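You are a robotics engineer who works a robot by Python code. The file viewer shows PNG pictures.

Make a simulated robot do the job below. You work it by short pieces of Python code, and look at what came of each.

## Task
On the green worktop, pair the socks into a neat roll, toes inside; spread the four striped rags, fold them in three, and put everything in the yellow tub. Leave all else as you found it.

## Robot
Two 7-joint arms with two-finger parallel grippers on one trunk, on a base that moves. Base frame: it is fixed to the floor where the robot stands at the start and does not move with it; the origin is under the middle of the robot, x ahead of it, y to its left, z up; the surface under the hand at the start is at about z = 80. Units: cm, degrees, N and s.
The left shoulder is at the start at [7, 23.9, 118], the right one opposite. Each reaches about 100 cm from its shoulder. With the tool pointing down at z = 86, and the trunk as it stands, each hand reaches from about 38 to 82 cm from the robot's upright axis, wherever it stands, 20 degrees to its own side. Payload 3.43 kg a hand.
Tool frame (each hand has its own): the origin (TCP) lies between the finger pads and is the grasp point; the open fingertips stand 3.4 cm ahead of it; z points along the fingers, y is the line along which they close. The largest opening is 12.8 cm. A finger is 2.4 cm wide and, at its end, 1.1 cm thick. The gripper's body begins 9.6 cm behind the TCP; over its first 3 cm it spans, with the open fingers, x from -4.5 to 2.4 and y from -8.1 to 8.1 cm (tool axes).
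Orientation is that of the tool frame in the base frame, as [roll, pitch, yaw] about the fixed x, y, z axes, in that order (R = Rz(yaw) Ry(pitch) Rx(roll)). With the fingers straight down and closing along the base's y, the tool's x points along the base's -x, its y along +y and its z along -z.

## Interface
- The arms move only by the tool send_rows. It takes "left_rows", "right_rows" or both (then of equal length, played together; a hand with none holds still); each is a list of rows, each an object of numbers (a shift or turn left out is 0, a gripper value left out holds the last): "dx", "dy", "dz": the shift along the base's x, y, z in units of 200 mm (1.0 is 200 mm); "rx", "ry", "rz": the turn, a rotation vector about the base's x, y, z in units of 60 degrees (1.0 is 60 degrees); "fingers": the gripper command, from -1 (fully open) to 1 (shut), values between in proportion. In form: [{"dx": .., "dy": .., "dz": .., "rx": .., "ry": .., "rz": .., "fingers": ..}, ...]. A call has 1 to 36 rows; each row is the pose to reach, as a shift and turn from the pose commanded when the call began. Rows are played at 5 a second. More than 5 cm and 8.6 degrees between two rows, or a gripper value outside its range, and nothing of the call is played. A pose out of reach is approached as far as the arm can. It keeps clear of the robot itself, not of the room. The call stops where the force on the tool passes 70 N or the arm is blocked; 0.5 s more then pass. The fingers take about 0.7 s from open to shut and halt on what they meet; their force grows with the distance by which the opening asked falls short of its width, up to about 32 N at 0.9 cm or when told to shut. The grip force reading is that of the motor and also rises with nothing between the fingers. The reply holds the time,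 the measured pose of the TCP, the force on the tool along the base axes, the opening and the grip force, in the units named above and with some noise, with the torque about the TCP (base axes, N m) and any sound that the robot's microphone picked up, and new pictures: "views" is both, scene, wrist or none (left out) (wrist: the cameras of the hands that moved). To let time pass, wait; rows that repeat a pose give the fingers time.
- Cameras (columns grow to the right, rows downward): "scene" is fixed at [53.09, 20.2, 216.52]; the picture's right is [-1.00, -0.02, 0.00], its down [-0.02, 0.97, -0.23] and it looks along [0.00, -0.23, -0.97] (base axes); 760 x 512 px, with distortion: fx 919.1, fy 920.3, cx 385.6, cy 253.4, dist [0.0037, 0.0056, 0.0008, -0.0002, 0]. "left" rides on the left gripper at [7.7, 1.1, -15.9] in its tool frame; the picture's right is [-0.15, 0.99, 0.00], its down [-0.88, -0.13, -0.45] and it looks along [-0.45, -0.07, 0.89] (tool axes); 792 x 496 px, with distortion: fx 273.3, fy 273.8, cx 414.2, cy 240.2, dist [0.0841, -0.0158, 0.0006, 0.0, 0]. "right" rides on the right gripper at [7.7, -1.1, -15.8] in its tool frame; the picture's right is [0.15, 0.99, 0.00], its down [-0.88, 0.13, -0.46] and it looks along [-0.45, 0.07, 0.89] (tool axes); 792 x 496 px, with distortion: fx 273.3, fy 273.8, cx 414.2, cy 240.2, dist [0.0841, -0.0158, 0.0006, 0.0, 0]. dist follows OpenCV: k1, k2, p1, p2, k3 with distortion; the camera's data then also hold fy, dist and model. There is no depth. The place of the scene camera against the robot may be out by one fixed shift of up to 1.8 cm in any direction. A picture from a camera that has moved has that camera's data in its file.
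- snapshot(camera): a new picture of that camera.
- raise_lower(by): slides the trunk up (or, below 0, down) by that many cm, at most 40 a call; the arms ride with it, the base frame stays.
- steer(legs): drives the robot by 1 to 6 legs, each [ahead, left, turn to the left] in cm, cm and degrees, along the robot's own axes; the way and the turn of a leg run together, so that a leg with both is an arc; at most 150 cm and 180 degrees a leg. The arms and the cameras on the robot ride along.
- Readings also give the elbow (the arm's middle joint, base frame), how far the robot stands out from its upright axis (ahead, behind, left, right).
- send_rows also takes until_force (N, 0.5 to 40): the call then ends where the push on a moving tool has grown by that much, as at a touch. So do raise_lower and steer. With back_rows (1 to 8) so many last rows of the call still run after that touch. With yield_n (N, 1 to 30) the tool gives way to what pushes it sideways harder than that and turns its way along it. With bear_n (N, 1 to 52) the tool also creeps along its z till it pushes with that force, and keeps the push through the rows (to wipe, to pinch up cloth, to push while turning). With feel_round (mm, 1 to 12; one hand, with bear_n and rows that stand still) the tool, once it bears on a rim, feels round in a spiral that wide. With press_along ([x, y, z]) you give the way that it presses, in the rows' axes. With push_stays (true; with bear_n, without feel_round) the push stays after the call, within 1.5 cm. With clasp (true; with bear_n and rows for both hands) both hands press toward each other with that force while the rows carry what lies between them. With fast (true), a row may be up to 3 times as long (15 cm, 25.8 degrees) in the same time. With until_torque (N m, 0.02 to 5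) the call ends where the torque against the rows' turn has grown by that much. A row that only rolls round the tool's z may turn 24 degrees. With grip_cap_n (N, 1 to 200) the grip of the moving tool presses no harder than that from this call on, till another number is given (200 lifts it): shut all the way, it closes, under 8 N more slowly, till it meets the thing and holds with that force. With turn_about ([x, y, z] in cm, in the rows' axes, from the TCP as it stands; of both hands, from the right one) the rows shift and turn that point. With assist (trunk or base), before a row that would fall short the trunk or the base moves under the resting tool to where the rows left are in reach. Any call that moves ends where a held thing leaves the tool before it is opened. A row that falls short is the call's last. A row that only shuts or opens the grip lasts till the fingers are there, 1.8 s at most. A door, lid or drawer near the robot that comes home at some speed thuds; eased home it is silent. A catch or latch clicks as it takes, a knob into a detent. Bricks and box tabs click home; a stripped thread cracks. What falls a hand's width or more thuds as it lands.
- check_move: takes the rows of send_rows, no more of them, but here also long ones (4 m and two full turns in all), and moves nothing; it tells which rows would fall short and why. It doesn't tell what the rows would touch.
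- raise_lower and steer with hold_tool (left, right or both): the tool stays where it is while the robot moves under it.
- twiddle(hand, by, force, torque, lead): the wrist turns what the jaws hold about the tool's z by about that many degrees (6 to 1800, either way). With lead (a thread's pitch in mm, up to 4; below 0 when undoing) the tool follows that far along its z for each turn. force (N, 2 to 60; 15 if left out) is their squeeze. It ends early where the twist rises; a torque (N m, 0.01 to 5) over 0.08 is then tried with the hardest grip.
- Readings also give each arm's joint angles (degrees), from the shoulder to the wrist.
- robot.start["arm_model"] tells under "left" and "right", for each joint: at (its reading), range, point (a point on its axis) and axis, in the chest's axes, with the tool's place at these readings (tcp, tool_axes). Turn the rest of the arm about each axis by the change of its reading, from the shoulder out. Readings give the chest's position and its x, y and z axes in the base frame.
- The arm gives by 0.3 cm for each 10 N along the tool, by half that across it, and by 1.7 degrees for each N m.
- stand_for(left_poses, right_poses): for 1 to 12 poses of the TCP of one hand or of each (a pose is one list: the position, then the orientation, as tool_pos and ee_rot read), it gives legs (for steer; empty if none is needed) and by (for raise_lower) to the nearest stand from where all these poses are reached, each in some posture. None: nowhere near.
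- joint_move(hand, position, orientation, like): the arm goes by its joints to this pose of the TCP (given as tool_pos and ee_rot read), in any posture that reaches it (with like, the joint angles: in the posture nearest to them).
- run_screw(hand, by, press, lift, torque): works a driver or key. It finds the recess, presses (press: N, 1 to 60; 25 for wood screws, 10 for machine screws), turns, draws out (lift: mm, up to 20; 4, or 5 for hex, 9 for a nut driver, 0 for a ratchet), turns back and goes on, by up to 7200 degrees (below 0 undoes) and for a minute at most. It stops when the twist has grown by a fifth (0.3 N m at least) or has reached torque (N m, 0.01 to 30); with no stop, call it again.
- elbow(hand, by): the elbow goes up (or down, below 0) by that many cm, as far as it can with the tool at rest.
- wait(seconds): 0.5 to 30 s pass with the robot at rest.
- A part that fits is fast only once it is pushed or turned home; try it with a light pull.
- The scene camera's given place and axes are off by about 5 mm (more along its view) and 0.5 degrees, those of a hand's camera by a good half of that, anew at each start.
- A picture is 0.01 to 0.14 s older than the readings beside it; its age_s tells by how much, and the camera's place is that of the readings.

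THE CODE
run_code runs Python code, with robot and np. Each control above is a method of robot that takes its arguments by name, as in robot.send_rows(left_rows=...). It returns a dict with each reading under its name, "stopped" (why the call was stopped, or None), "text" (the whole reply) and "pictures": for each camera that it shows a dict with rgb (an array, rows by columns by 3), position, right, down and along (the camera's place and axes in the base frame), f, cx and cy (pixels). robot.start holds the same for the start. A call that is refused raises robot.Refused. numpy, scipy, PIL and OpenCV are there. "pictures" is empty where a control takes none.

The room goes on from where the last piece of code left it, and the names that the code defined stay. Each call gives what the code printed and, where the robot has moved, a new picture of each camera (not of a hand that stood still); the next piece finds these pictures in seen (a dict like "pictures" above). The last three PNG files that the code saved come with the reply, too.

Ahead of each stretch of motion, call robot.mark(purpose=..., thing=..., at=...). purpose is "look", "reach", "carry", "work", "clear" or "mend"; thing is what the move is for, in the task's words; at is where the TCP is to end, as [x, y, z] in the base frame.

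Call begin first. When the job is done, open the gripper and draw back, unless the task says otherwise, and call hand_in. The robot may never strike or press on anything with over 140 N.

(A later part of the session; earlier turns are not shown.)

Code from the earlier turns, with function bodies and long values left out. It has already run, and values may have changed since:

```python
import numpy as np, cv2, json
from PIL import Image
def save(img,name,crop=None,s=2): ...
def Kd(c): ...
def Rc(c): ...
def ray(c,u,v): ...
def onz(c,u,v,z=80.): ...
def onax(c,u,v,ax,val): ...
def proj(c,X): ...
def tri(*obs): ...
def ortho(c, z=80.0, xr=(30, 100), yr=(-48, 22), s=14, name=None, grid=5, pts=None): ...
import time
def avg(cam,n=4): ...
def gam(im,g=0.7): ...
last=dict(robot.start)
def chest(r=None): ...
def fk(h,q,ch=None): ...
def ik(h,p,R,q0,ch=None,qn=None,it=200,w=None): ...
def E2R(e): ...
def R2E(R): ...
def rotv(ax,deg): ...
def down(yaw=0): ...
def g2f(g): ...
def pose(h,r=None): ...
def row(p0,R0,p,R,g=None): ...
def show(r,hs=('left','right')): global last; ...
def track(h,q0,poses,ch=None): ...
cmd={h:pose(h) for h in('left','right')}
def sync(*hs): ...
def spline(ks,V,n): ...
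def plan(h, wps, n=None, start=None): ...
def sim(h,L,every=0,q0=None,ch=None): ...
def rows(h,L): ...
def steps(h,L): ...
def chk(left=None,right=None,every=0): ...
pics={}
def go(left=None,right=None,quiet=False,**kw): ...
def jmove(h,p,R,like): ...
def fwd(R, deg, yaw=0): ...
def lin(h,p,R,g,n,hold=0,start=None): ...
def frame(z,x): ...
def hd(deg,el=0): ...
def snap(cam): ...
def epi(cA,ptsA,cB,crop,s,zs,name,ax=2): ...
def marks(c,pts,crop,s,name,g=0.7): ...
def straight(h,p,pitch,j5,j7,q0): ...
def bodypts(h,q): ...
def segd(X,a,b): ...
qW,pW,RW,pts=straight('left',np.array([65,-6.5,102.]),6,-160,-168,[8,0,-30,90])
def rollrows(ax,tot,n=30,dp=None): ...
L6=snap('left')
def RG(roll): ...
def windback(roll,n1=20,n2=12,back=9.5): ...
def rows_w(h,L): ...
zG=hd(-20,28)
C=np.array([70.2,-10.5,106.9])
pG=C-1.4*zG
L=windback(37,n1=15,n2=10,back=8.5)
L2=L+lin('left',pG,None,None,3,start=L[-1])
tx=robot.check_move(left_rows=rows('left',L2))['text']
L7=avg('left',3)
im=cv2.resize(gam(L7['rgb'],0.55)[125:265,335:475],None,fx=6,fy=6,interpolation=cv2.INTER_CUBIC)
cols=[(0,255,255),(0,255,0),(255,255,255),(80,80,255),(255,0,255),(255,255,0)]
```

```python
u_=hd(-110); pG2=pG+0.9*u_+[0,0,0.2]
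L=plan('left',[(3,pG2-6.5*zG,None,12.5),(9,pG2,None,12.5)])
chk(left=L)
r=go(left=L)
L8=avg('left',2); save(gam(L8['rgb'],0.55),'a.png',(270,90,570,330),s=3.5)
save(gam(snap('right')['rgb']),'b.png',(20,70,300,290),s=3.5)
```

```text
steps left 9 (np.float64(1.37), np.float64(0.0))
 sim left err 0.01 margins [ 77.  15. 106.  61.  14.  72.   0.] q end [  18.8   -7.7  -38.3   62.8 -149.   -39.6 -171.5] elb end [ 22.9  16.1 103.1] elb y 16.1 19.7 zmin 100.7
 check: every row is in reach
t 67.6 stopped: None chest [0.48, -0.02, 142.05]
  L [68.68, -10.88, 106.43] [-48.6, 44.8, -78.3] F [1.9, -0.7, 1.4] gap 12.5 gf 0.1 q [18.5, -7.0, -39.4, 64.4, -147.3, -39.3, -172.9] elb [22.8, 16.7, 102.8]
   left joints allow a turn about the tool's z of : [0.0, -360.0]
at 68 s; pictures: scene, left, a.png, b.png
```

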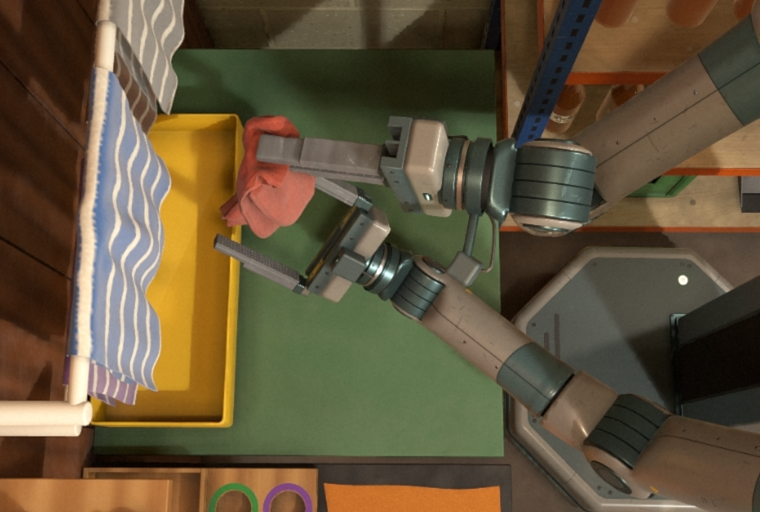

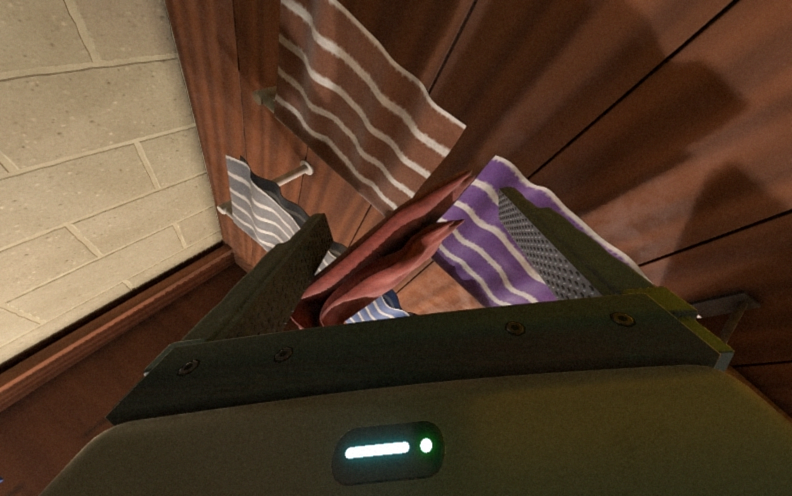

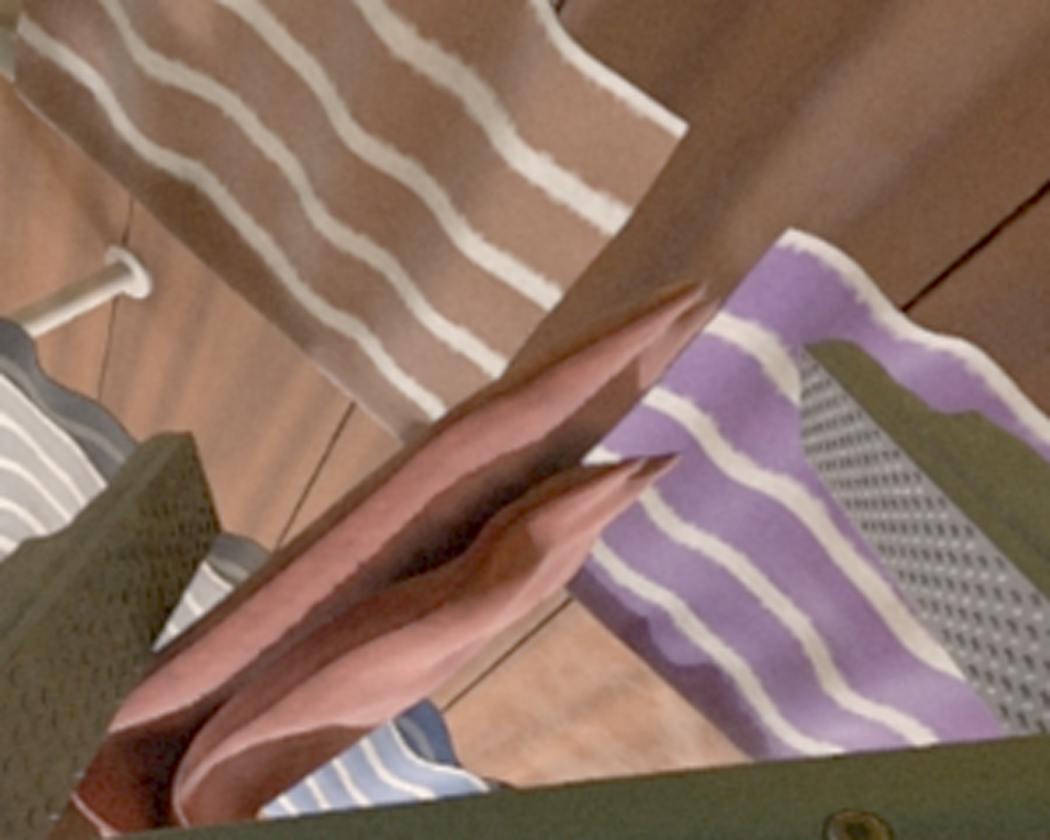

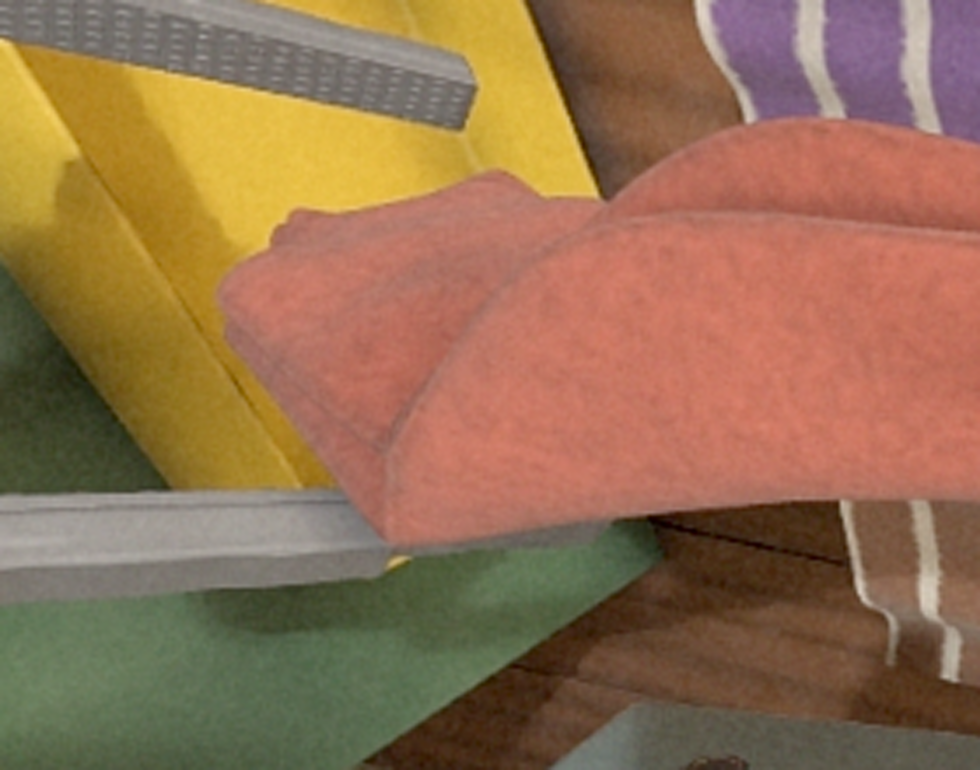

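```python
L=lin('left',None,None,5,3)+lin('left',None,None,0,6,2,start=(cmd['left'][0],cmd['left'][1],5))
r=go(left=L)
L8=avg('left',2); save(gam(L8['rgb'],0.55),'a.png',(270,110,570,330),s=3)
save(gam(snap('right')['rgb']),'b.png',(20,70,300,290),s=3)
```

```text
t 71.5 stopped: None chest [0.47, -0.01, 142.05]
  L [68.77, -10.93, 106.47] [-48.5, 44.8, -78.2] F [2.2, -0.8, 1.9] gap 0.4 gf 31.9 q [18.6, -7.1, -39.4, 64.2, -147.3, -39.4, -172.8] elb [22.9, 16.6, 102.9]
   left_mean force : [1.86, -0.89, 1.59]
   right_mean force : [0.47, 2.91, -1.85]
   left joints allow a turn about the tool's z of : [0.0, -360.0]
at 72 s; pictures: scene, left, a.png, b.png
```

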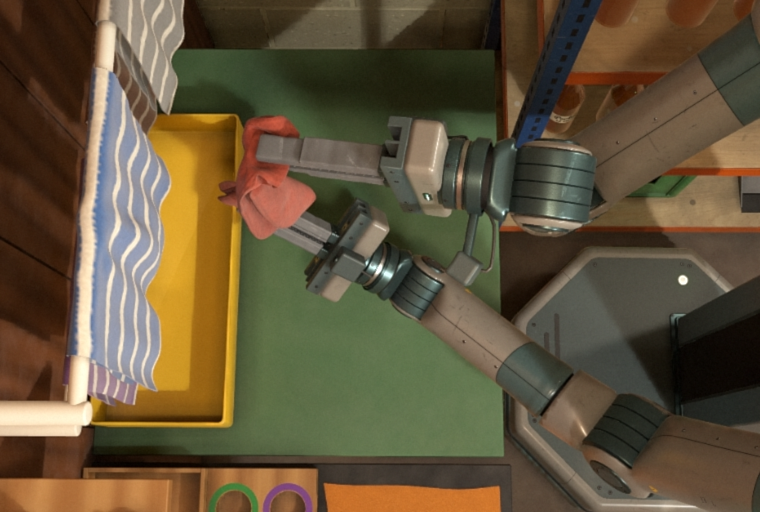

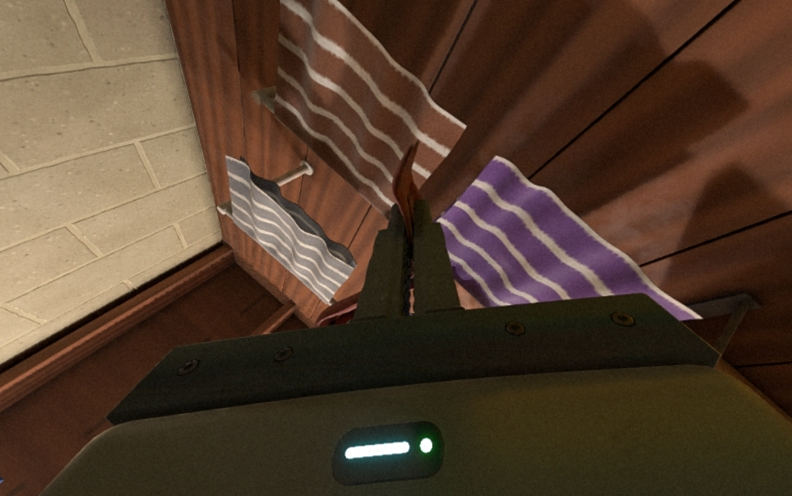

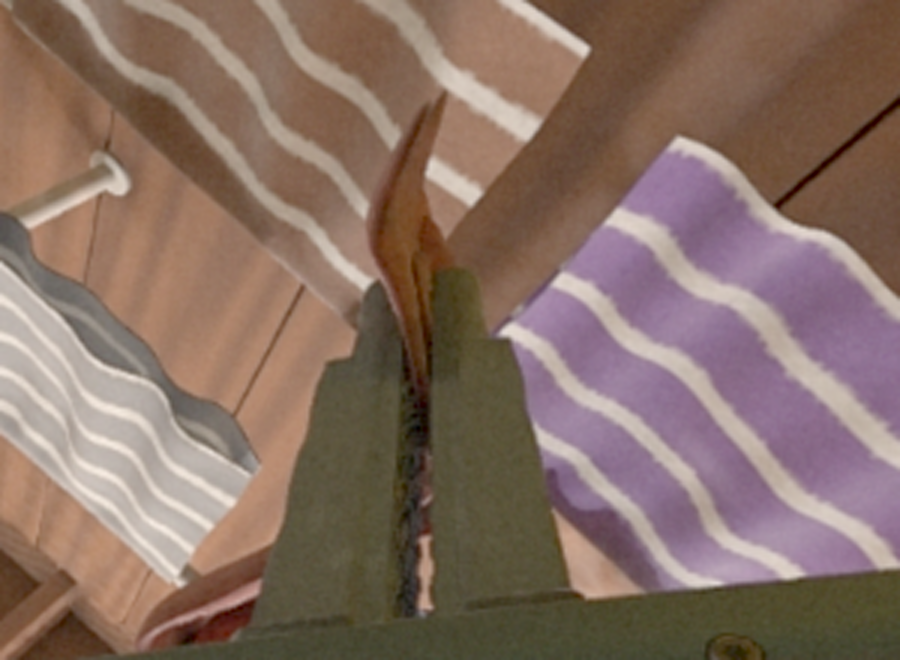

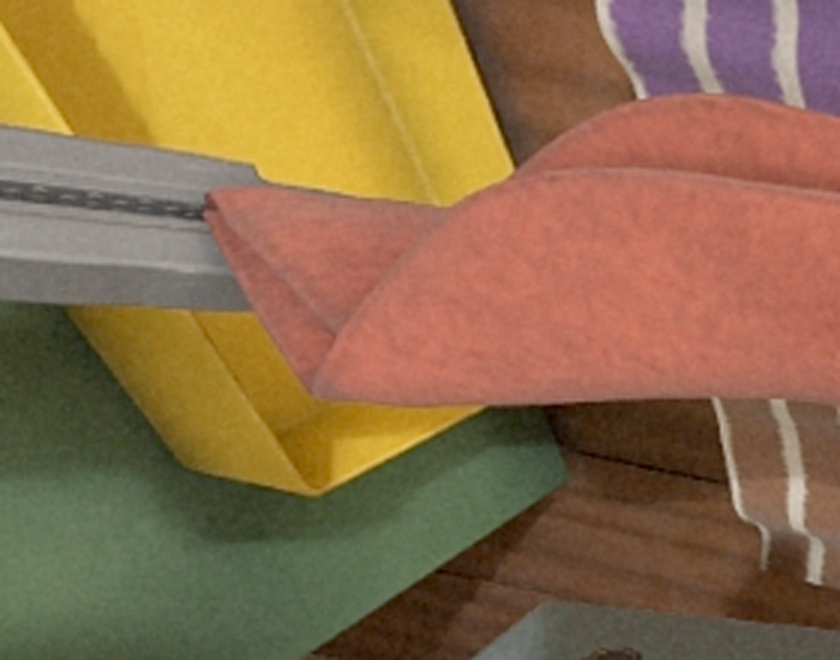

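```python
def basis(a):
    u=np.cross(a,[0,0,1.]); u/=np.linalg.norm(u); return u,np.cross(u,a)
def Rw(a,w): return rotv(a,-w)@frame(a,[0,0,-1])
def ss(x): x=np.clip(x,0,1); return x*x*(3-2*x)
tipR=cmd['right'][0]+3.4*cmd['right'][1][:,2]
u0,up0=basis(zG); d=tipR-pG2; print('u',u0.round(2),'D',np.hypot(d@u0,d@up0),'Delta',d@zG,'phi',np.degrees(np.arctan2(d@up0,d@u0)))
phi0=np.degrees(np.arctan2(d@up0,d@u0)); D0=np.hypot(d@u0,d@up0); De0=d@zG
aW=RW[:,2].copy()
TH=[37,90,180,255,345,435,525,615,680]; DD=[D0,26.7,23.9,21.3,17.7,13.9,10.2,6.6,4.8]; DE=[De0,9.3,7.3,6.2,4.6,3.0,1.4,0.5,0.3]
def wstate(w,dD=0,dE=0):
    s=ss((w-37)/153.)
    a=zG+(aW-zG)*s; a/=np.linalg.norm(a); M=pG2+(pW-pG2)*s
    s2=ss((w-37)/300.); phi=phi0+(55-phi0)*s2; th=w+(phi0-phi)
    u,up=basis(a); D=np.interp(th,TH,DD)+dD; De=np.interp(th,TH,DE)+dE
    tip=M+De*a+D*(np.cos(np.radians(phi))*u+np.sin(np.radians(phi))*up)
    head=-10+62*s2; tilt=80-25*s2
    Rr=fwd(down(head-90),tilt,head)
    return (M,Rw(a,w),0.),(tip-3.4*Rr[:,2],Rr,0.)
print(np.abs(wstate(37)[0][1]-cmd['left'][1]).max(),wstate(37)[1][0]-cmd['right'][0])
for wend in(600,640,670,690):
    W=[wstate(w) for w in np.linspace(37,wend,37)[1:]]
    print(wend,robot.check_move(left_rows=rows_w('left',[x[0] for x in W]),right_rows=rows('right',[x[1] for x in W]))['text'])
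sim('right',[x[1] for x in W],6)
```

```text
u [-0.34 -0.94  0.  ] D 27.279372474971677 Delta 10.063939807075721 phi 91.86566127495732
6.661338147750939e-16 [-7.10542736e-15  3.55271368e-15  0.00000000e+00]
600 left hand would fall short: row 12, 13, 14, 15, 16, 17, 18, 19, 20, 21, 22, 35, 36 (row 12: joint 5, 7 at its end (1 is at the shoulder); short by 0.1 cm and 156.0 degrees; another posture of the arm reaches the last pose; with assist the robot looks for a place from which the rows are in reach)
640 left hand would fall short: row 11, 12, 13, 14, 15, 16, 17, 18, 19, 20, 21, 33, 34, 35, 36 (row 11: joint 5, 7 at its end (1 is at the shoulder); short by 0.1 cm and 160.0 degrees; another posture of the arm reaches the last pose; with assist the robot looks for a place from which the rows are in reach)
670 left hand would fall short: row 11, 12, 13, 14, 15, 16, 17, 18, 19, 20, 31, 32, 33, 34, 35, 36 (row 11: joint 5, 7 at its end (1 is at the shoulder); short by 0.1 cm and 151.0 degrees; another posture of the arm reaches the last pose; with assist the robot looks for a place from which the rows are in reach)
690 left hand would fall short: row 10, 11, 12, 13, 14, 15, 16, 17, 18, 19, 30, 31, 32, 33, 34, 35, 36 (row 10: joint 5, 7 at its end (1 is at the shoulder); short by 0.1 cm and 162.0 degrees; another posture of the arm reaches the last pose; with assist the robot looks for a place from which the rows are in reach)
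    0 [ 62.1  -8.3 135.4] [ 32.  -10.9 -30.7 132.3 -38.1 -93.7 105.4] 0.0 [ 31.4 -14.3 108.2]
    6 [ 63.7 -14.2 127.8] [ 26.8   4.8 -12.4 135.4   7.8 -89.7  97.5] 0.0 [ 29.  -26.8 105.4]
    12 [ 61.6 -18.9 121. ] [ 25.3  21.8  -1.7 124.1  54.9 -88.8  78. ] 0.0 [ 26.9 -39.8 107.5]
    18 [ 61.3 -17.1 116.3] [ 23.4  21.9  -4.6 119.3  58.1 -87.   70. ] 0.01 [ 25.7 -39.7 106.8]
    24 [ 61.1 -14.1 112.5] [ 20.1  18.9  -7.6 118.2  53.4 -83.2  68. ] 0.01 [ 23.9 -37.5 105. ]
    30 [ 61.6 -11.7 109. ] [ 18.2  16.4 -10.1 115.2  49.9 -79.2  65.4] 0.0 [ 22.9 -35.5 103.9]
    35 [ 61.9 -11.1 108. ] [ 17.8  15.7 -10.8 113.9  49.1 -78.   64.5] 0.0 [ 22.7 -35.  103.7]
 sim right err 0.01 margins [ 84.  12. 116.   9. 104.  21.  67.] q end [ 17.8  15.7 -10.8 113.9  49.1 -78.   64.5] elb end [ 22.7 -35.  103.7] elb y -40.8 -14.3 zmin 103.7
at 72 s; pictures: scene
```

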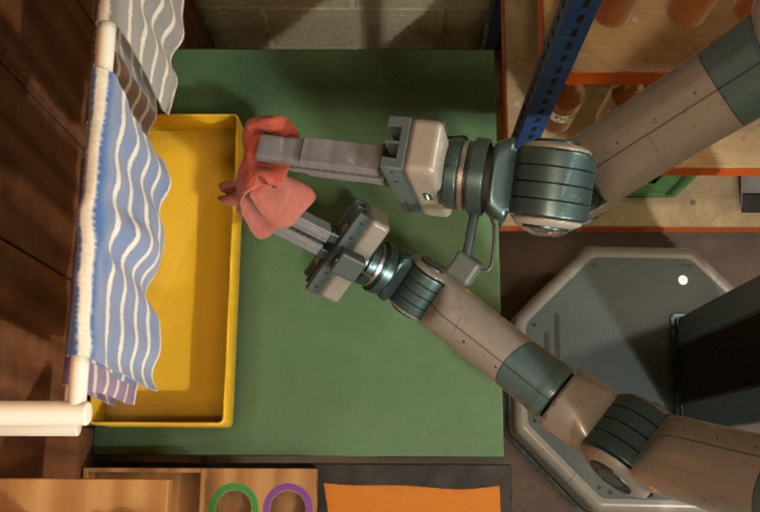

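```python
qW,pW,RW,pts=straight('left',np.array([66,-3.0,102.]),6,-160,-168,[8,0,-30,90]); aW=RW[:,2].copy(); print(qW.round(1),aW.round(2),pts[3].round(1))
PHI,HEAD,TILT=72,30,55
def wstate(w,dD=0,dE=0):
    s=ss((w-37)/153.)
    a=zG+(aW-zG)*s; a/=np.linalg.norm(a); M=pG2+(pW-pG2)*s
    s2=ss((w-37)/330.); phi=phi0+(PHI-phi0)*s2; th=w+(phi0-phi)
    u,up=basis(a); D=np.interp(th,TH,DD)+dD; De=np.interp(th,TH,DE)+dE
    tip=M+De*a+D*(np.cos(np.radians(phi))*u+np.sin(np.radians(phi))*up)
    head=-10+(HEAD+10)*s2; tilt=80+(TILT-80)*s2
    Rr=fwd(down(head-90),tilt,head)
    return (M,Rw(a,w),0.),(tip-3.4*Rr[:,2],Rr,0.)
W=[wstate(w) for w in np.linspace(37,660,37)[1:]]
sim('right',[x[1] for x in W],5)
W=[wstate(w) for w in np.linspace(37,330,37)[1:]]
print(robot.check_move(left_rows=rows('left',[x[0] for x in W]),right_rows=rows('right',[x[1] for x in W]))['text'])
W=[wstate(w) for w in np.linspace(37,190,21)[1:]]
print(steps('left',[x[0] for x in W]),steps('right',[x[1] for x in W])); sim('left',[x[0] for x in W],5)
```

```text
[   5.2   -2.5  -24.3   89.7 -160.     0.  -168. ] [ 0.91 -0.41  0.1 ] [13.8 20.7 99.8]
    0 [ 62.2  -8.1 135.5] [ 32.  -11.2 -31.1 131.9 -38.8 -93.6 105.7] 0.0 [ 31.4 -14.  108.3]
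    5 [ 65.8  -7.3 130.1] [ 29.8  -7.3 -26.  127.8 -23.4 -88.5 105.6] 0.0 [ 30.5 -17.1 106.9]
    10 [ 65.3  -9.1 125.6] [ 2.910e+01  1.000e-01 -1.770e+01  1.294e+02  2.800e+00 -9.260e+01
  9.830e+01] 0.0 [ 30.5 -23.1 106.2]
    15 [ 64.1 -10.3 121.8] [ 28.8   5.6 -12.9 127.3  21.5 -95.9  91.6] 0.0 [ 30.3 -27.4 106.2]
    20 [ 63.4  -9.3 118.1] [ 25.3   6.  -14.  125.8  22.6 -92.6  89.2] 0.01 [ 28.  -27.7 104.9]
    25 [ 62.8  -7.8 114.6] [ 21.    5.3 -16.  124.6  19.7 -87.5  88.3] 0.01 [ 25.2 -27.1 103.3]
    30 [ 62.6  -6.5 111.2] [ 17.6   4.7 -17.6 122.3  17.4 -82.1  87.2] 0.01 [ 22.8 -26.5 102.3]
    35 [ 62.8  -5.7 108.6] [ 15.6   4.3 -18.5 119.6  16.1 -77.8  86.3] 0.0 [ 21.4 -26.1 101.7]
 sim right err 0.01 margins [ 82.  12. 116.  12. 125.  19.  66.] q end [ 15.6   4.3 -18.5 119.6  16.1 -77.8  86.3] elb end [ 21.4 -26.1 101.7] elb y -28.0 -14.0 zmin 101.7
every row is in reach
(np.float64(0.71), np.float64(7.94)) (np.float64(0.72), np.float64(1.62))
    0 [ 68.7 -10.9 106.4] [  19.5   -6.6  -40.7   63.2 -144.9  -40.1 -166.1] 0.0 [ 23.4  16.9 103.1]
    5 [ 68.1  -9.2 105.5] [  18.9   -1.3  -45.2   70.2 -131.7  -35.4 -136.4] 0.0 [ 23.   20.6 102.4]
    10 [ 67.1  -6.4 104. ] [  16.     4.2  -44.8   80.3 -115.2  -25.6 -112. ] 0.0 [ 21.   24.7 101.5]
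    15 [ 66.3  -3.8 102.6] [ 11.9   6.1 -39.6  87.7 -96.1 -15.6 -93.6] 0.0 [ 18.2  26.4 100.8]
    19 [ 66.   -3.  102.1] [  9.6   5.2 -35.5  89.7 -85.5 -10.9 -75.7] 0.0 [ 16.7  25.9 100.3]
 sim left err 0 margins [ 76.  16. 101.  54.  19.  75.   6.] q end [  9.6   5.2 -35.5  89.7 -85.5 -10.9 -75.7] elb end [ 16.7  25.9 100.3] elb y 16.9 26.4 zmin 100.3
at 72 s; pictures: scene
```

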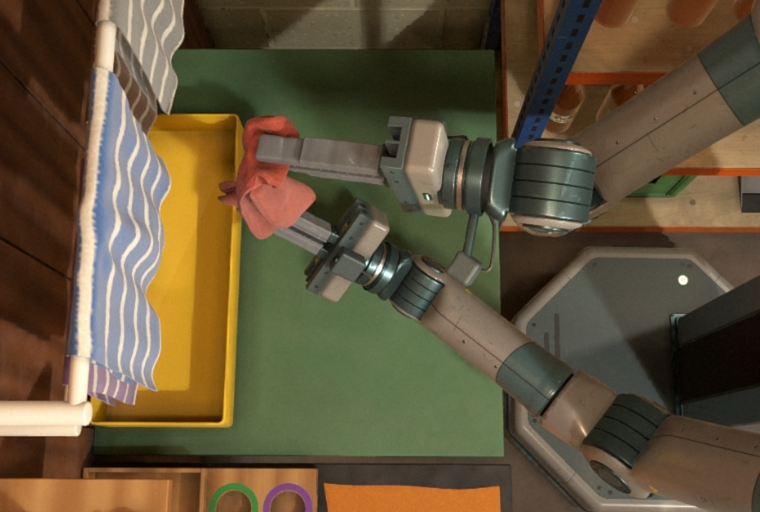

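```python
PHI,HEAD,TILT=77,22,55
W=[wstate(w) for w in np.linspace(37,190,21)[1:]]
robot.mark(purpose='work',thing='socks',at=[66,-3,102])
t0=time.time(); r=go([x[0] for x in W],[x[1] for x in W]); print(time.time()-t0)
def views(name='a.png',sc=(200,130,400,330),lc=(280,90,550,330),rc=(60,60,460,330),h=640):
    ims=[]
    for cam,cr in(('scene',sc),('left',lc),('right',rc)):
        if cr is None: continue
        c=snap(cam); pics[cam]=c; im=gam(c['rgb'],0.65)[cr[1]:cr[3],cr[0]:cr[2]]; s=h/im.shape[0]
        ims.append(cv2.resize(im,(int(im.shape[1]*s),h),interpolation=cv2.INTER_CUBIC))
    Image.fromarray(np.hstack(ims)).save(name)
views(h=500)
```

```text
t 77.0 stopped: None chest [0.43, 0.01, 142.1]
  L [65.96, -3.01, 102.04] [59.5, -78.6, 95.7] F [1.1, -0.6, 1.6] gap 0.4 gf 32.5 q [8.8, 4.6, -34.7, 90.2, -87.6, -10.4, -74.8] elb [16.2, 25.5, 100.2]
  R [66.21, -6.85, 126.83] [111.1, 0.0, 94.4] F [0.2, 2.9, -2.1] gap 0.65 gf 24.9 q [28.7, -5.4, -24.2, 127.6, -15.4, -90.0, 103.8] elb [30.0, -18.6, 106.3]
   left joints allow a turn about the tool's z of : [100.0, -360.0]
   right joints allow a turn about the tool's z of : [10.0, -360.0]
71.11003923416138
at 77 s; pictures: scene, right, left, a.png
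```

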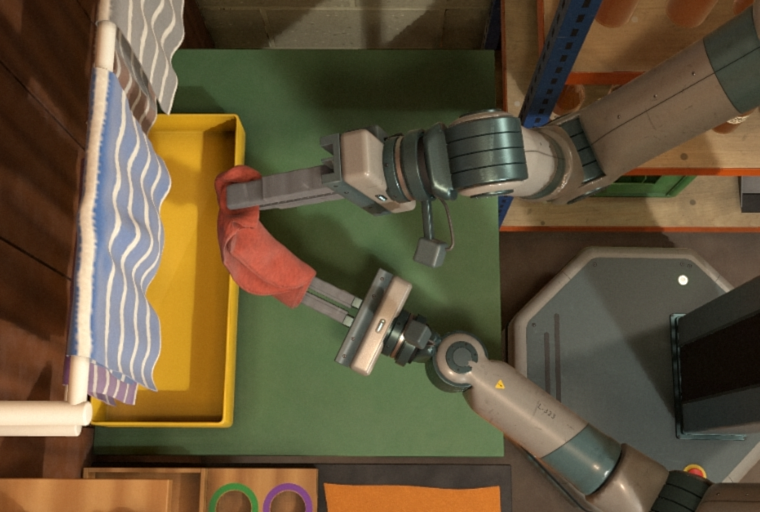

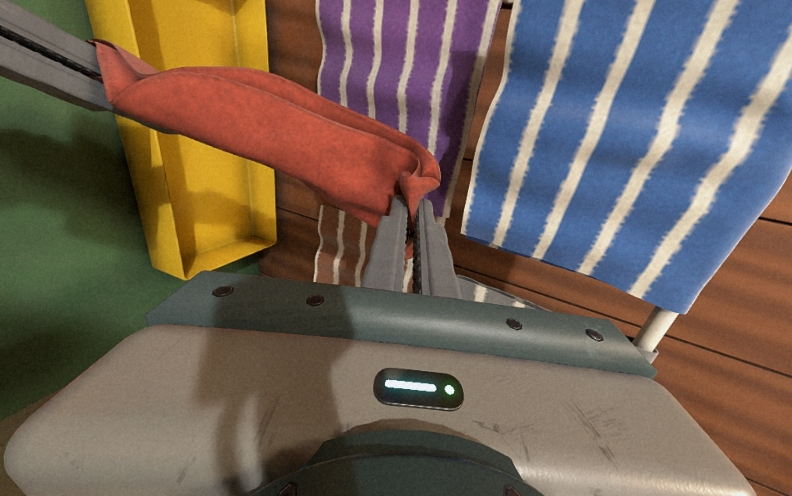

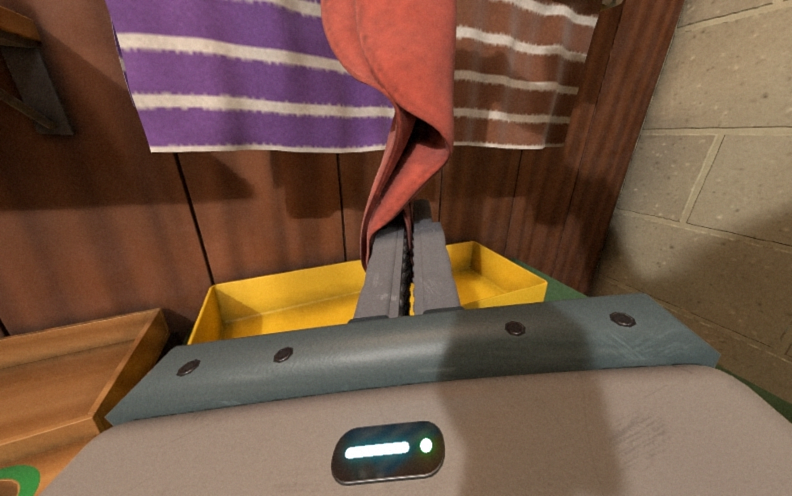

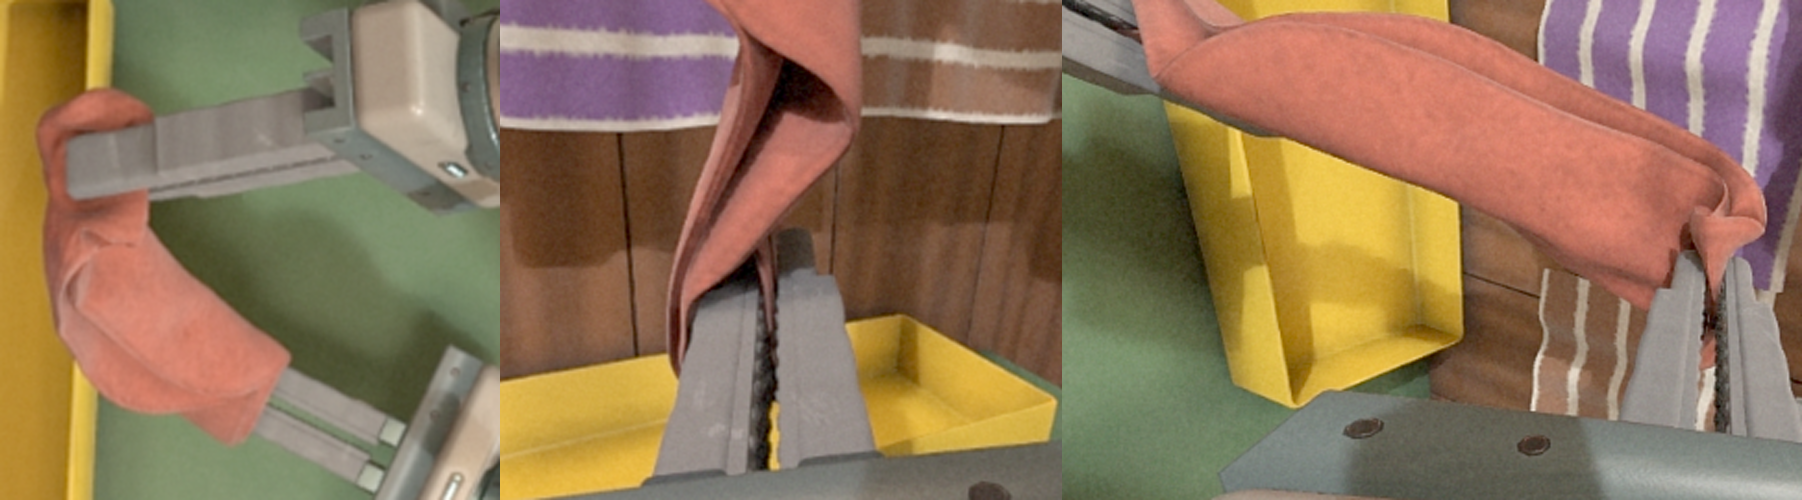

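```python
print(robot.check_move(left_rows=rollrows(aW,-435,36))['text'])
W=[wstate(w) for w in np.linspace(190,350,13)[1:]]
sim('right',[x[1] for x in W]); print(steps('left',[x[0] for x in W]))
t0=time.time(); r=go([x[0] for x in W],[x[1] for x in W]); print(time.time()-t0)
views(h=500,rc=(40,10,460,280))
```

```text
every row is in reach
 sim right err 0.01 margins [ 94.  18. 124.  16. 152.  17.  69.] q end [ 28.2   1.3 -15.9 126.7  11.7 -97.5  94. ] elb end [ 29.9 -24.  105.9] elb y -24.0 -19.2 zmin 105.9
(np.float64(0.0), np.float64(13.33))
t 80.0 stopped: None chest [0.44, -0.01, 142.02]
  L [66.01, -2.98, 102.11] [61.2, 78.5, 37.3] F [1.9, -0.2, 1.1] gap 0.42 gf 31.8 q [5.0, -2.1, -25.0, 90.7, -59.8, -0.8, 49.9] elb [13.7, 21.0, 99.7]
  R [64.14, -8.44, 120.54] [124.8, -0.5, 112.0] F [0.2, 1.6, -1.7] gap 0.63 gf 25.0 q [27.7, 1.1, -15.7, 127.7, 11.9, -97.9, 94.0] elb [29.7, -23.9, 105.6]
   left joints allow a turn about the tool's z of : [270.0, -340.0]
   right joints allow a turn about the tool's z of : [30.0, -360.0]
67.71531057357788
at 80 s; pictures: scene, right, left, a.png
```

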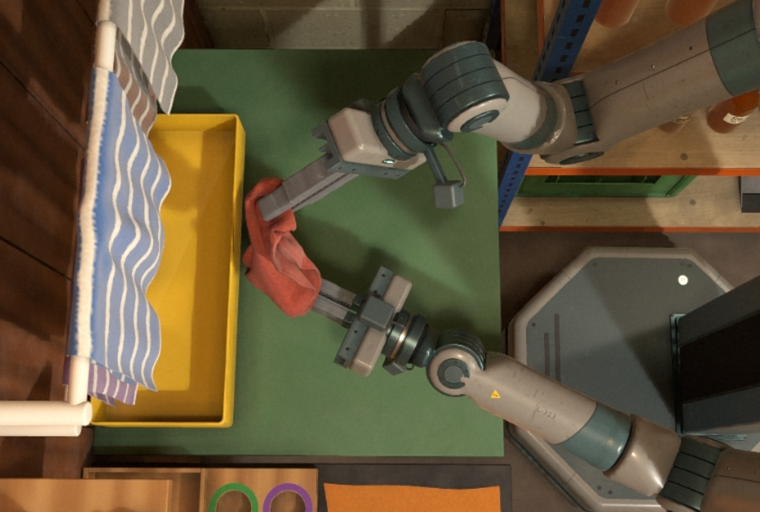

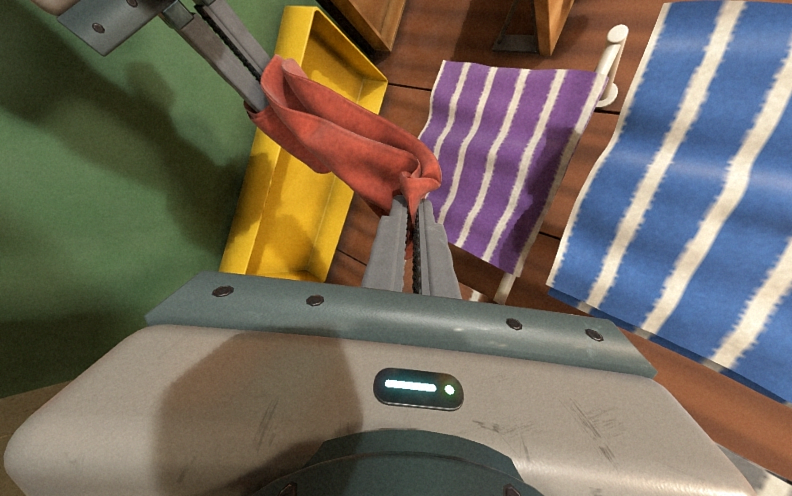

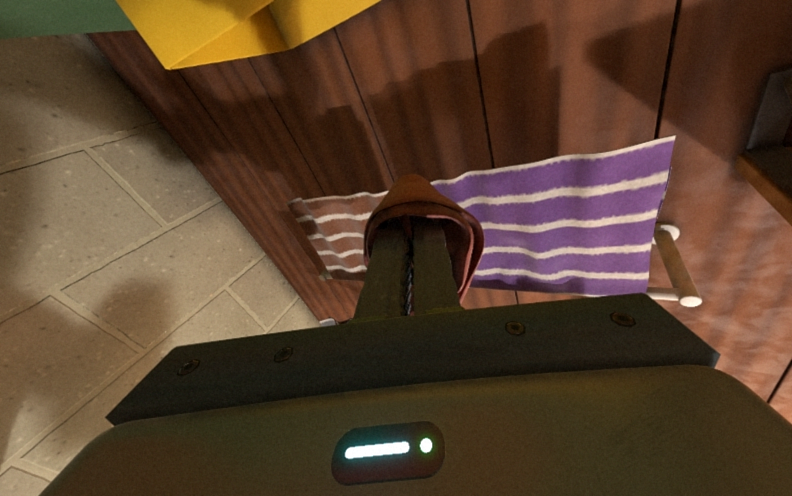

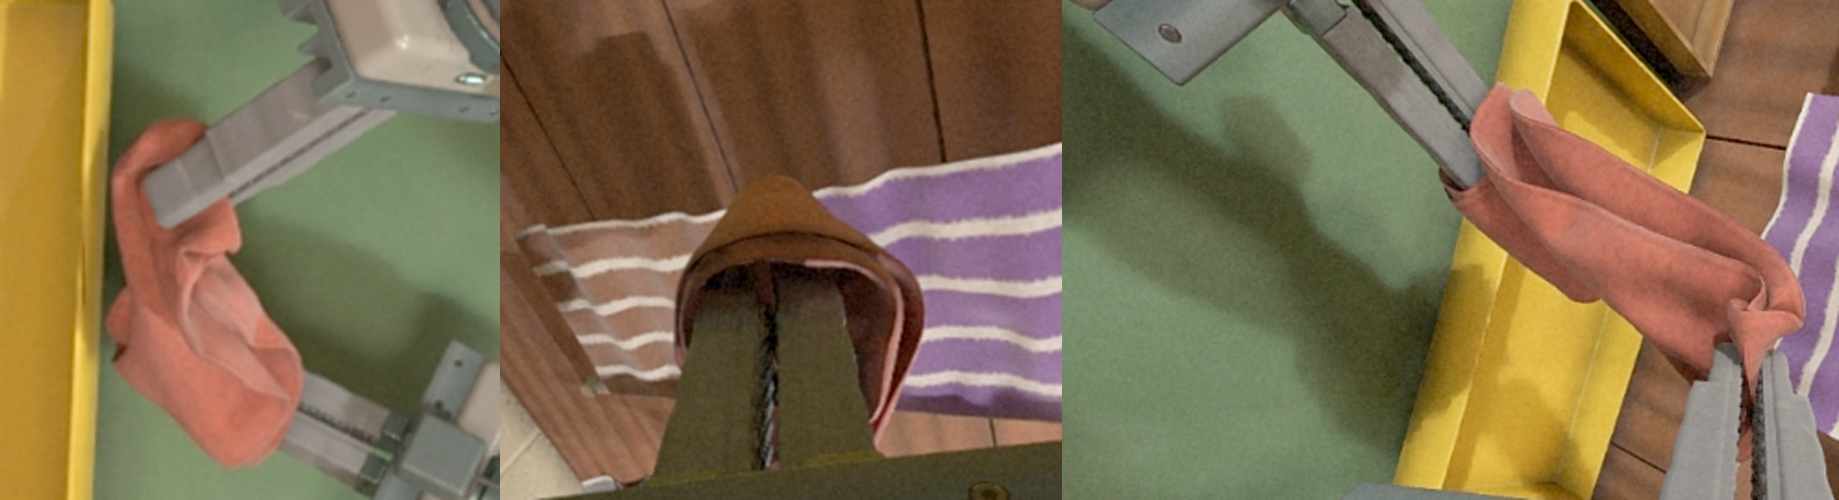

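```python
W=[wstate(w,dD=0.5*ss((w-350)/80),dE=-1.0*ss((w-350)/120)) for w in np.linspace(350,510,13)[1:]]
sim('right',[x[1] for x in W])
t0=time.time(); r=go([x[0] for x in W],[x[1] for x in W]); print(time.time()-t0)
views(h=500,rc=(120,20,480,280))
```

```text
sim right err 0.01 margins [ 85.  24. 127.  17. 152.  18.  78.] q end [ 19.3   0.6 -20.  126.5   6.6 -89.2  93.9] elb end [ 24.  -23.3 102.7] elb y -24.0 -23.3 zmin 102.7
t 83.2 stopped: None chest [0.39, -0.04, 142.06]
  L [66.0, -3.05, 102.12] [-79.0, -59.4, -123.8] F [1.4, -0.8, 1.1] gap 0.42 gf 31.5 q [4.7, -2.7, -24.2, 90.5, 24.2, -0.2, 125.1] elb [13.5, 20.6, 99.8]
  R [61.71, -5.84, 114.21] [124.9, -0.1, 112.5] F [0.4, 2.3, -1.4] gap 0.63 gf 24.6 q [18.7, 1.0, -20.4, 127.4, 6.9, -89.0, 94.0] elb [23.7, -23.5, 102.5]
   left joints allow a turn about the tool's z of : [360.0, -180.0]
   right joints allow a turn about the tool's z of : [20.0, -360.0]
54.80164194107056
at 85 s; pictures: scene, right, left, a.png
```

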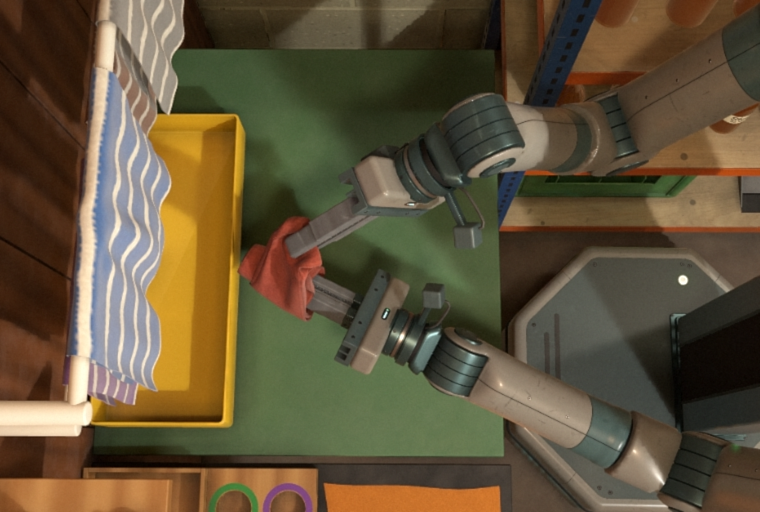

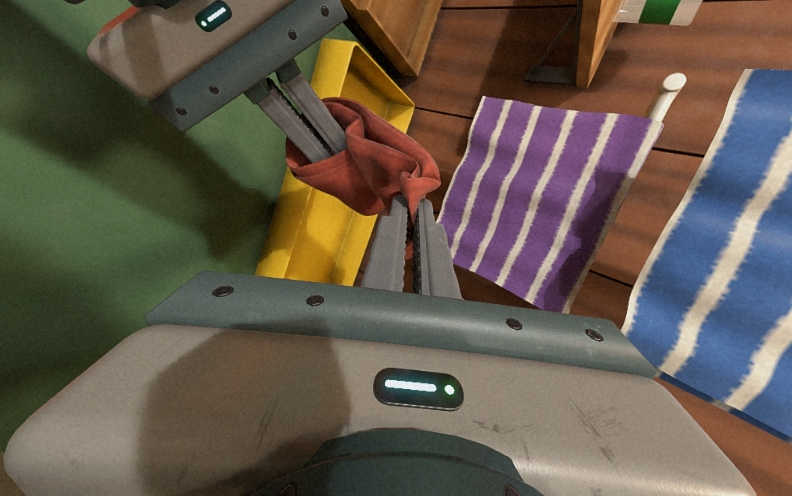

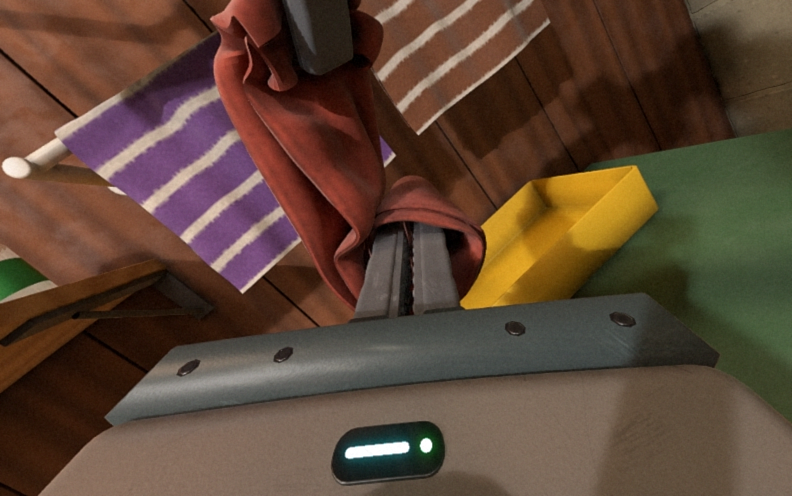

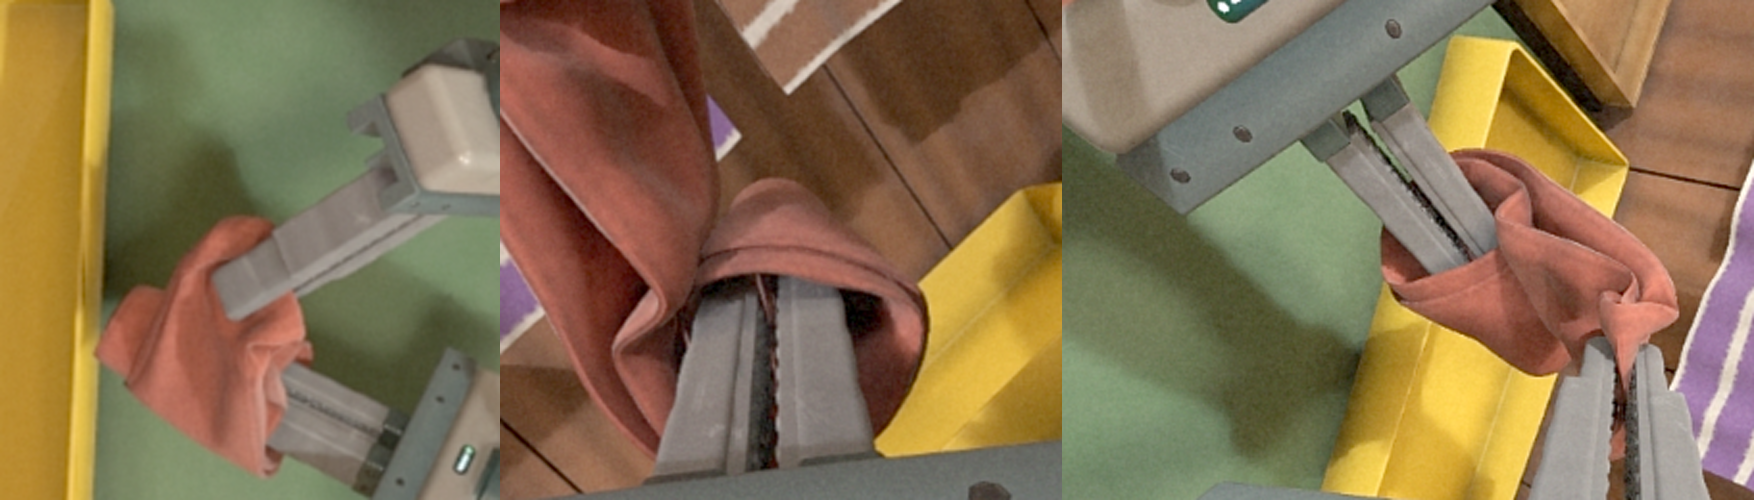

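```python
uW,upW=basis(aW)
def fin(s):
    w=510+85*s; phi=77-55*ss(s); D=np.interp(s,[0,.5,1],[10.7,8.0,5.7]); De=0.4+1.4*ss(s*1.5)
    tip=pW+De*aW+D*(np.cos(np.radians(phi))*uW+np.sin(np.radians(phi))*upW)
    head=22+10*ss(s); Rr=fwd(down(head-90),55+3*s,head)
    return (pW,Rw(aW,w),0.),(tip-3.4*Rr[:,2],Rr,0.)
print(fin(0)[1][0]-cmd['right'][0])
W=[fin(s) for s in np.linspace(0,1,13)[1:]]
chk([x[0] for x in W],[x[1] for x in W])
t0=time.time(); r=go([x[0] for x in W],[x[1] for x in W]); print(time.time()-t0)
views(h=500,rc=(180,20,540,280),lc=(260,90,560,330))
```

```text
[-0.00117511  0.00189903 -0.00558731]
 steps left 12 (np.float64(0.0), np.float64(7.08))
 sim left err 0.01 margins [ 71.  21. 122.  54.  97. 115.   4.] q end [  5.4  -2.3 -24.5  89.5  67.2   0.2 168. ] elb end [13.8 20.8 99.9] elb y 20.8 20.8 zmin 99.9
 steps right 12 (np.float64(1.15), np.float64(1.26))
 sim right err 0.01 margins [ 78.  24. 127.  18. 139.  27.  78.] q end [ 12.1  11.1 -15.7 118.1  24.7 -68.4  82.8] elb end [ 18.8 -31.4 101.5] elb y -31.5 -23.8 zmin 101.5
 check: every row is in reach
t 91.2 stopped: None chest [0.38, -0.07, 142.06]
  L [65.91, -3.34, 101.93] [83.5, -35.2, 69.0] F [0.2, -6.7, 0.7] gap 0.4 gf 32.8 q [4.6, -3.0, -23.9, 90.3, 69.6, -0.9, 164.2] elb [13.4, 20.3, 99.8]
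  R [62.7, -9.67, 106.07] [121.3, -0.1, 122.8] F [1.6, 8.4, 1.5] gap 0.65 gf 24.9 q [11.4, 11.4, -15.9, 118.8, 25.4, -67.4, 82.3] elb [18.4, -31.6, 101.4]
   left joints allow a turn about the tool's z of : [360.0, -20.0]
   right joints allow a turn about the tool's z of : [60.0, -360.0]
63.704182386398315
at 93 s; pictures: scene, right, left, a.png
```

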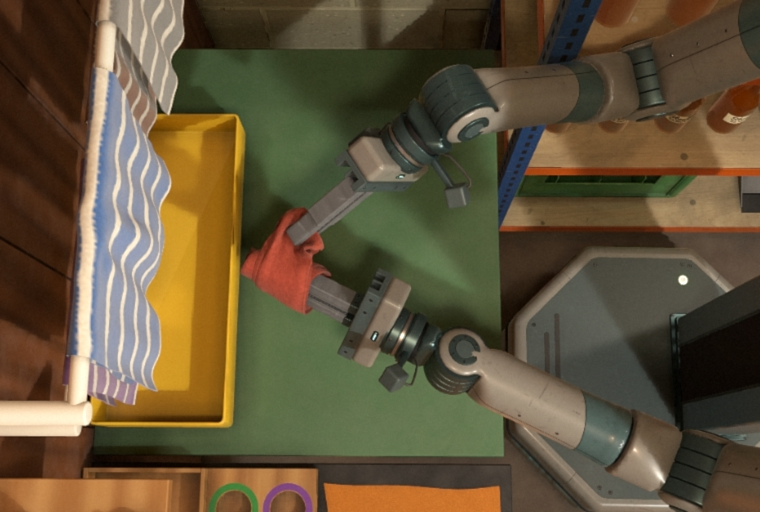

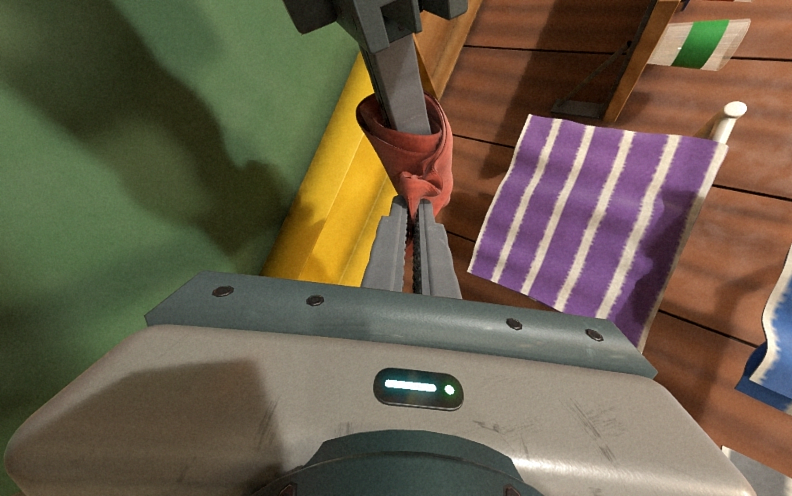

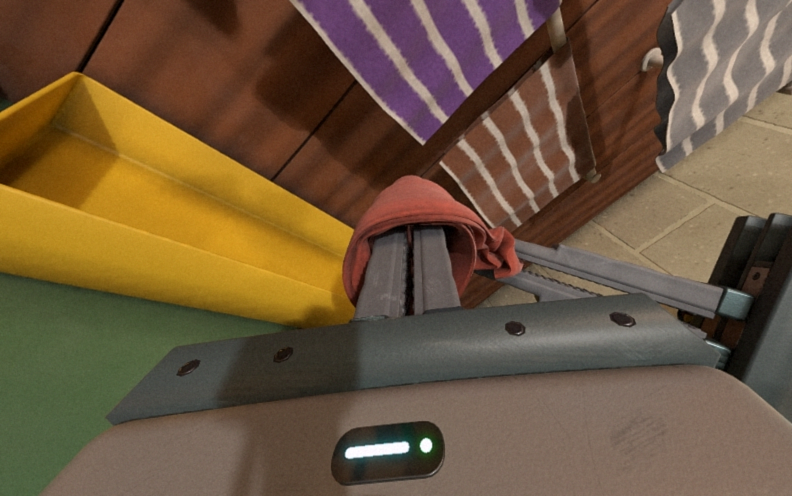

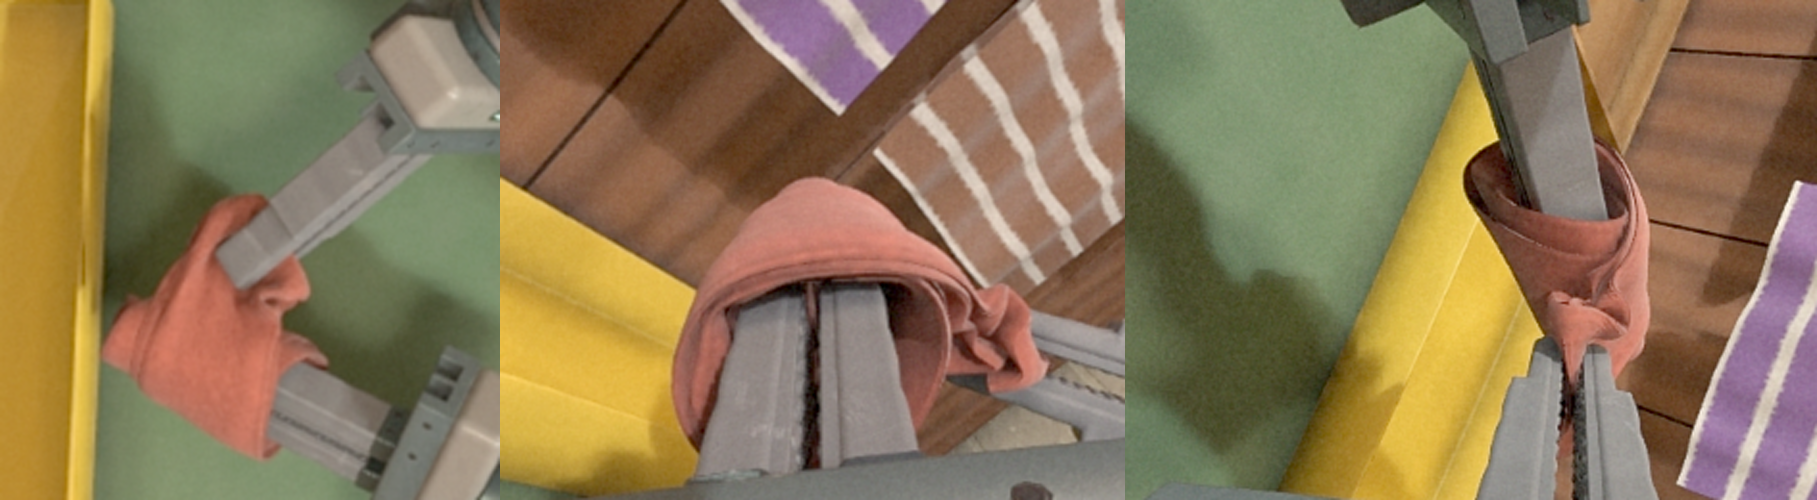

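```python
ELB_MIN=-32.5
def safe(L,ymin=None):
    q=np.array(last['right_joint angles'],float); worst=1e9
    for p,R,g in L:
        q,e,el=ik('right',p,R,q,it=30); t,T,pts,_=fk('right',q)
        for A,B in((pts[1],pts[3]),(pts[3],pts[5])):
            for s in np.linspace(0,1,12):
                X=A+(B-A)*s; worst=min(worst,np.hypot(max(0,abs(X[0]-29.8)-2.2),max(0,X[1]+35.2))-6)
                if X[0]<32:
                    for zb in(93,135): worst=min(worst,np.hypot(max(0,X[1]+35.2),X[2]-zb+1)-6.3)
    print(' shelf clearance',round(worst,1),'elbow end',el); return worst
pR,RR=cmd['right']; zR=RR[:,2]
p1=pR-0.9*uW-0.8*upW
Rp=plan('right',[(3,p1,None,0),(6,None,None,1.25),(7,None,None,1.25)])
Rp+=plan('right',[(7,p1-5.5*zR+[0,0,-1.5],None,1.25)],start=Rp[-1])
print(safe([(pR,RR,0)]),safe(Rp)); chk(right=Rp)
```

```text
shelf clearance 0.9 elbow end [ 18.8 -31.4 101.5]
 shelf clearance 0.3 elbow end [ 16.  -33.2 101.1]
0.899824197757602 0.3291926578118822
 steps right 14 (np.float64(0.94), np.float64(0.0))
 sim right err 0.01 margins [ 74.  33. 130.  20. 138.  45.  88.] q end [  8.2  13.4 -14.3 124.5  25.7 -70.2  83.8] elb end [ 16.  -33.2 101.1] elb y -33.2 -30.8 zmin 101.1
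 check: every row is in reach
at 96 s; pictures: scene
```

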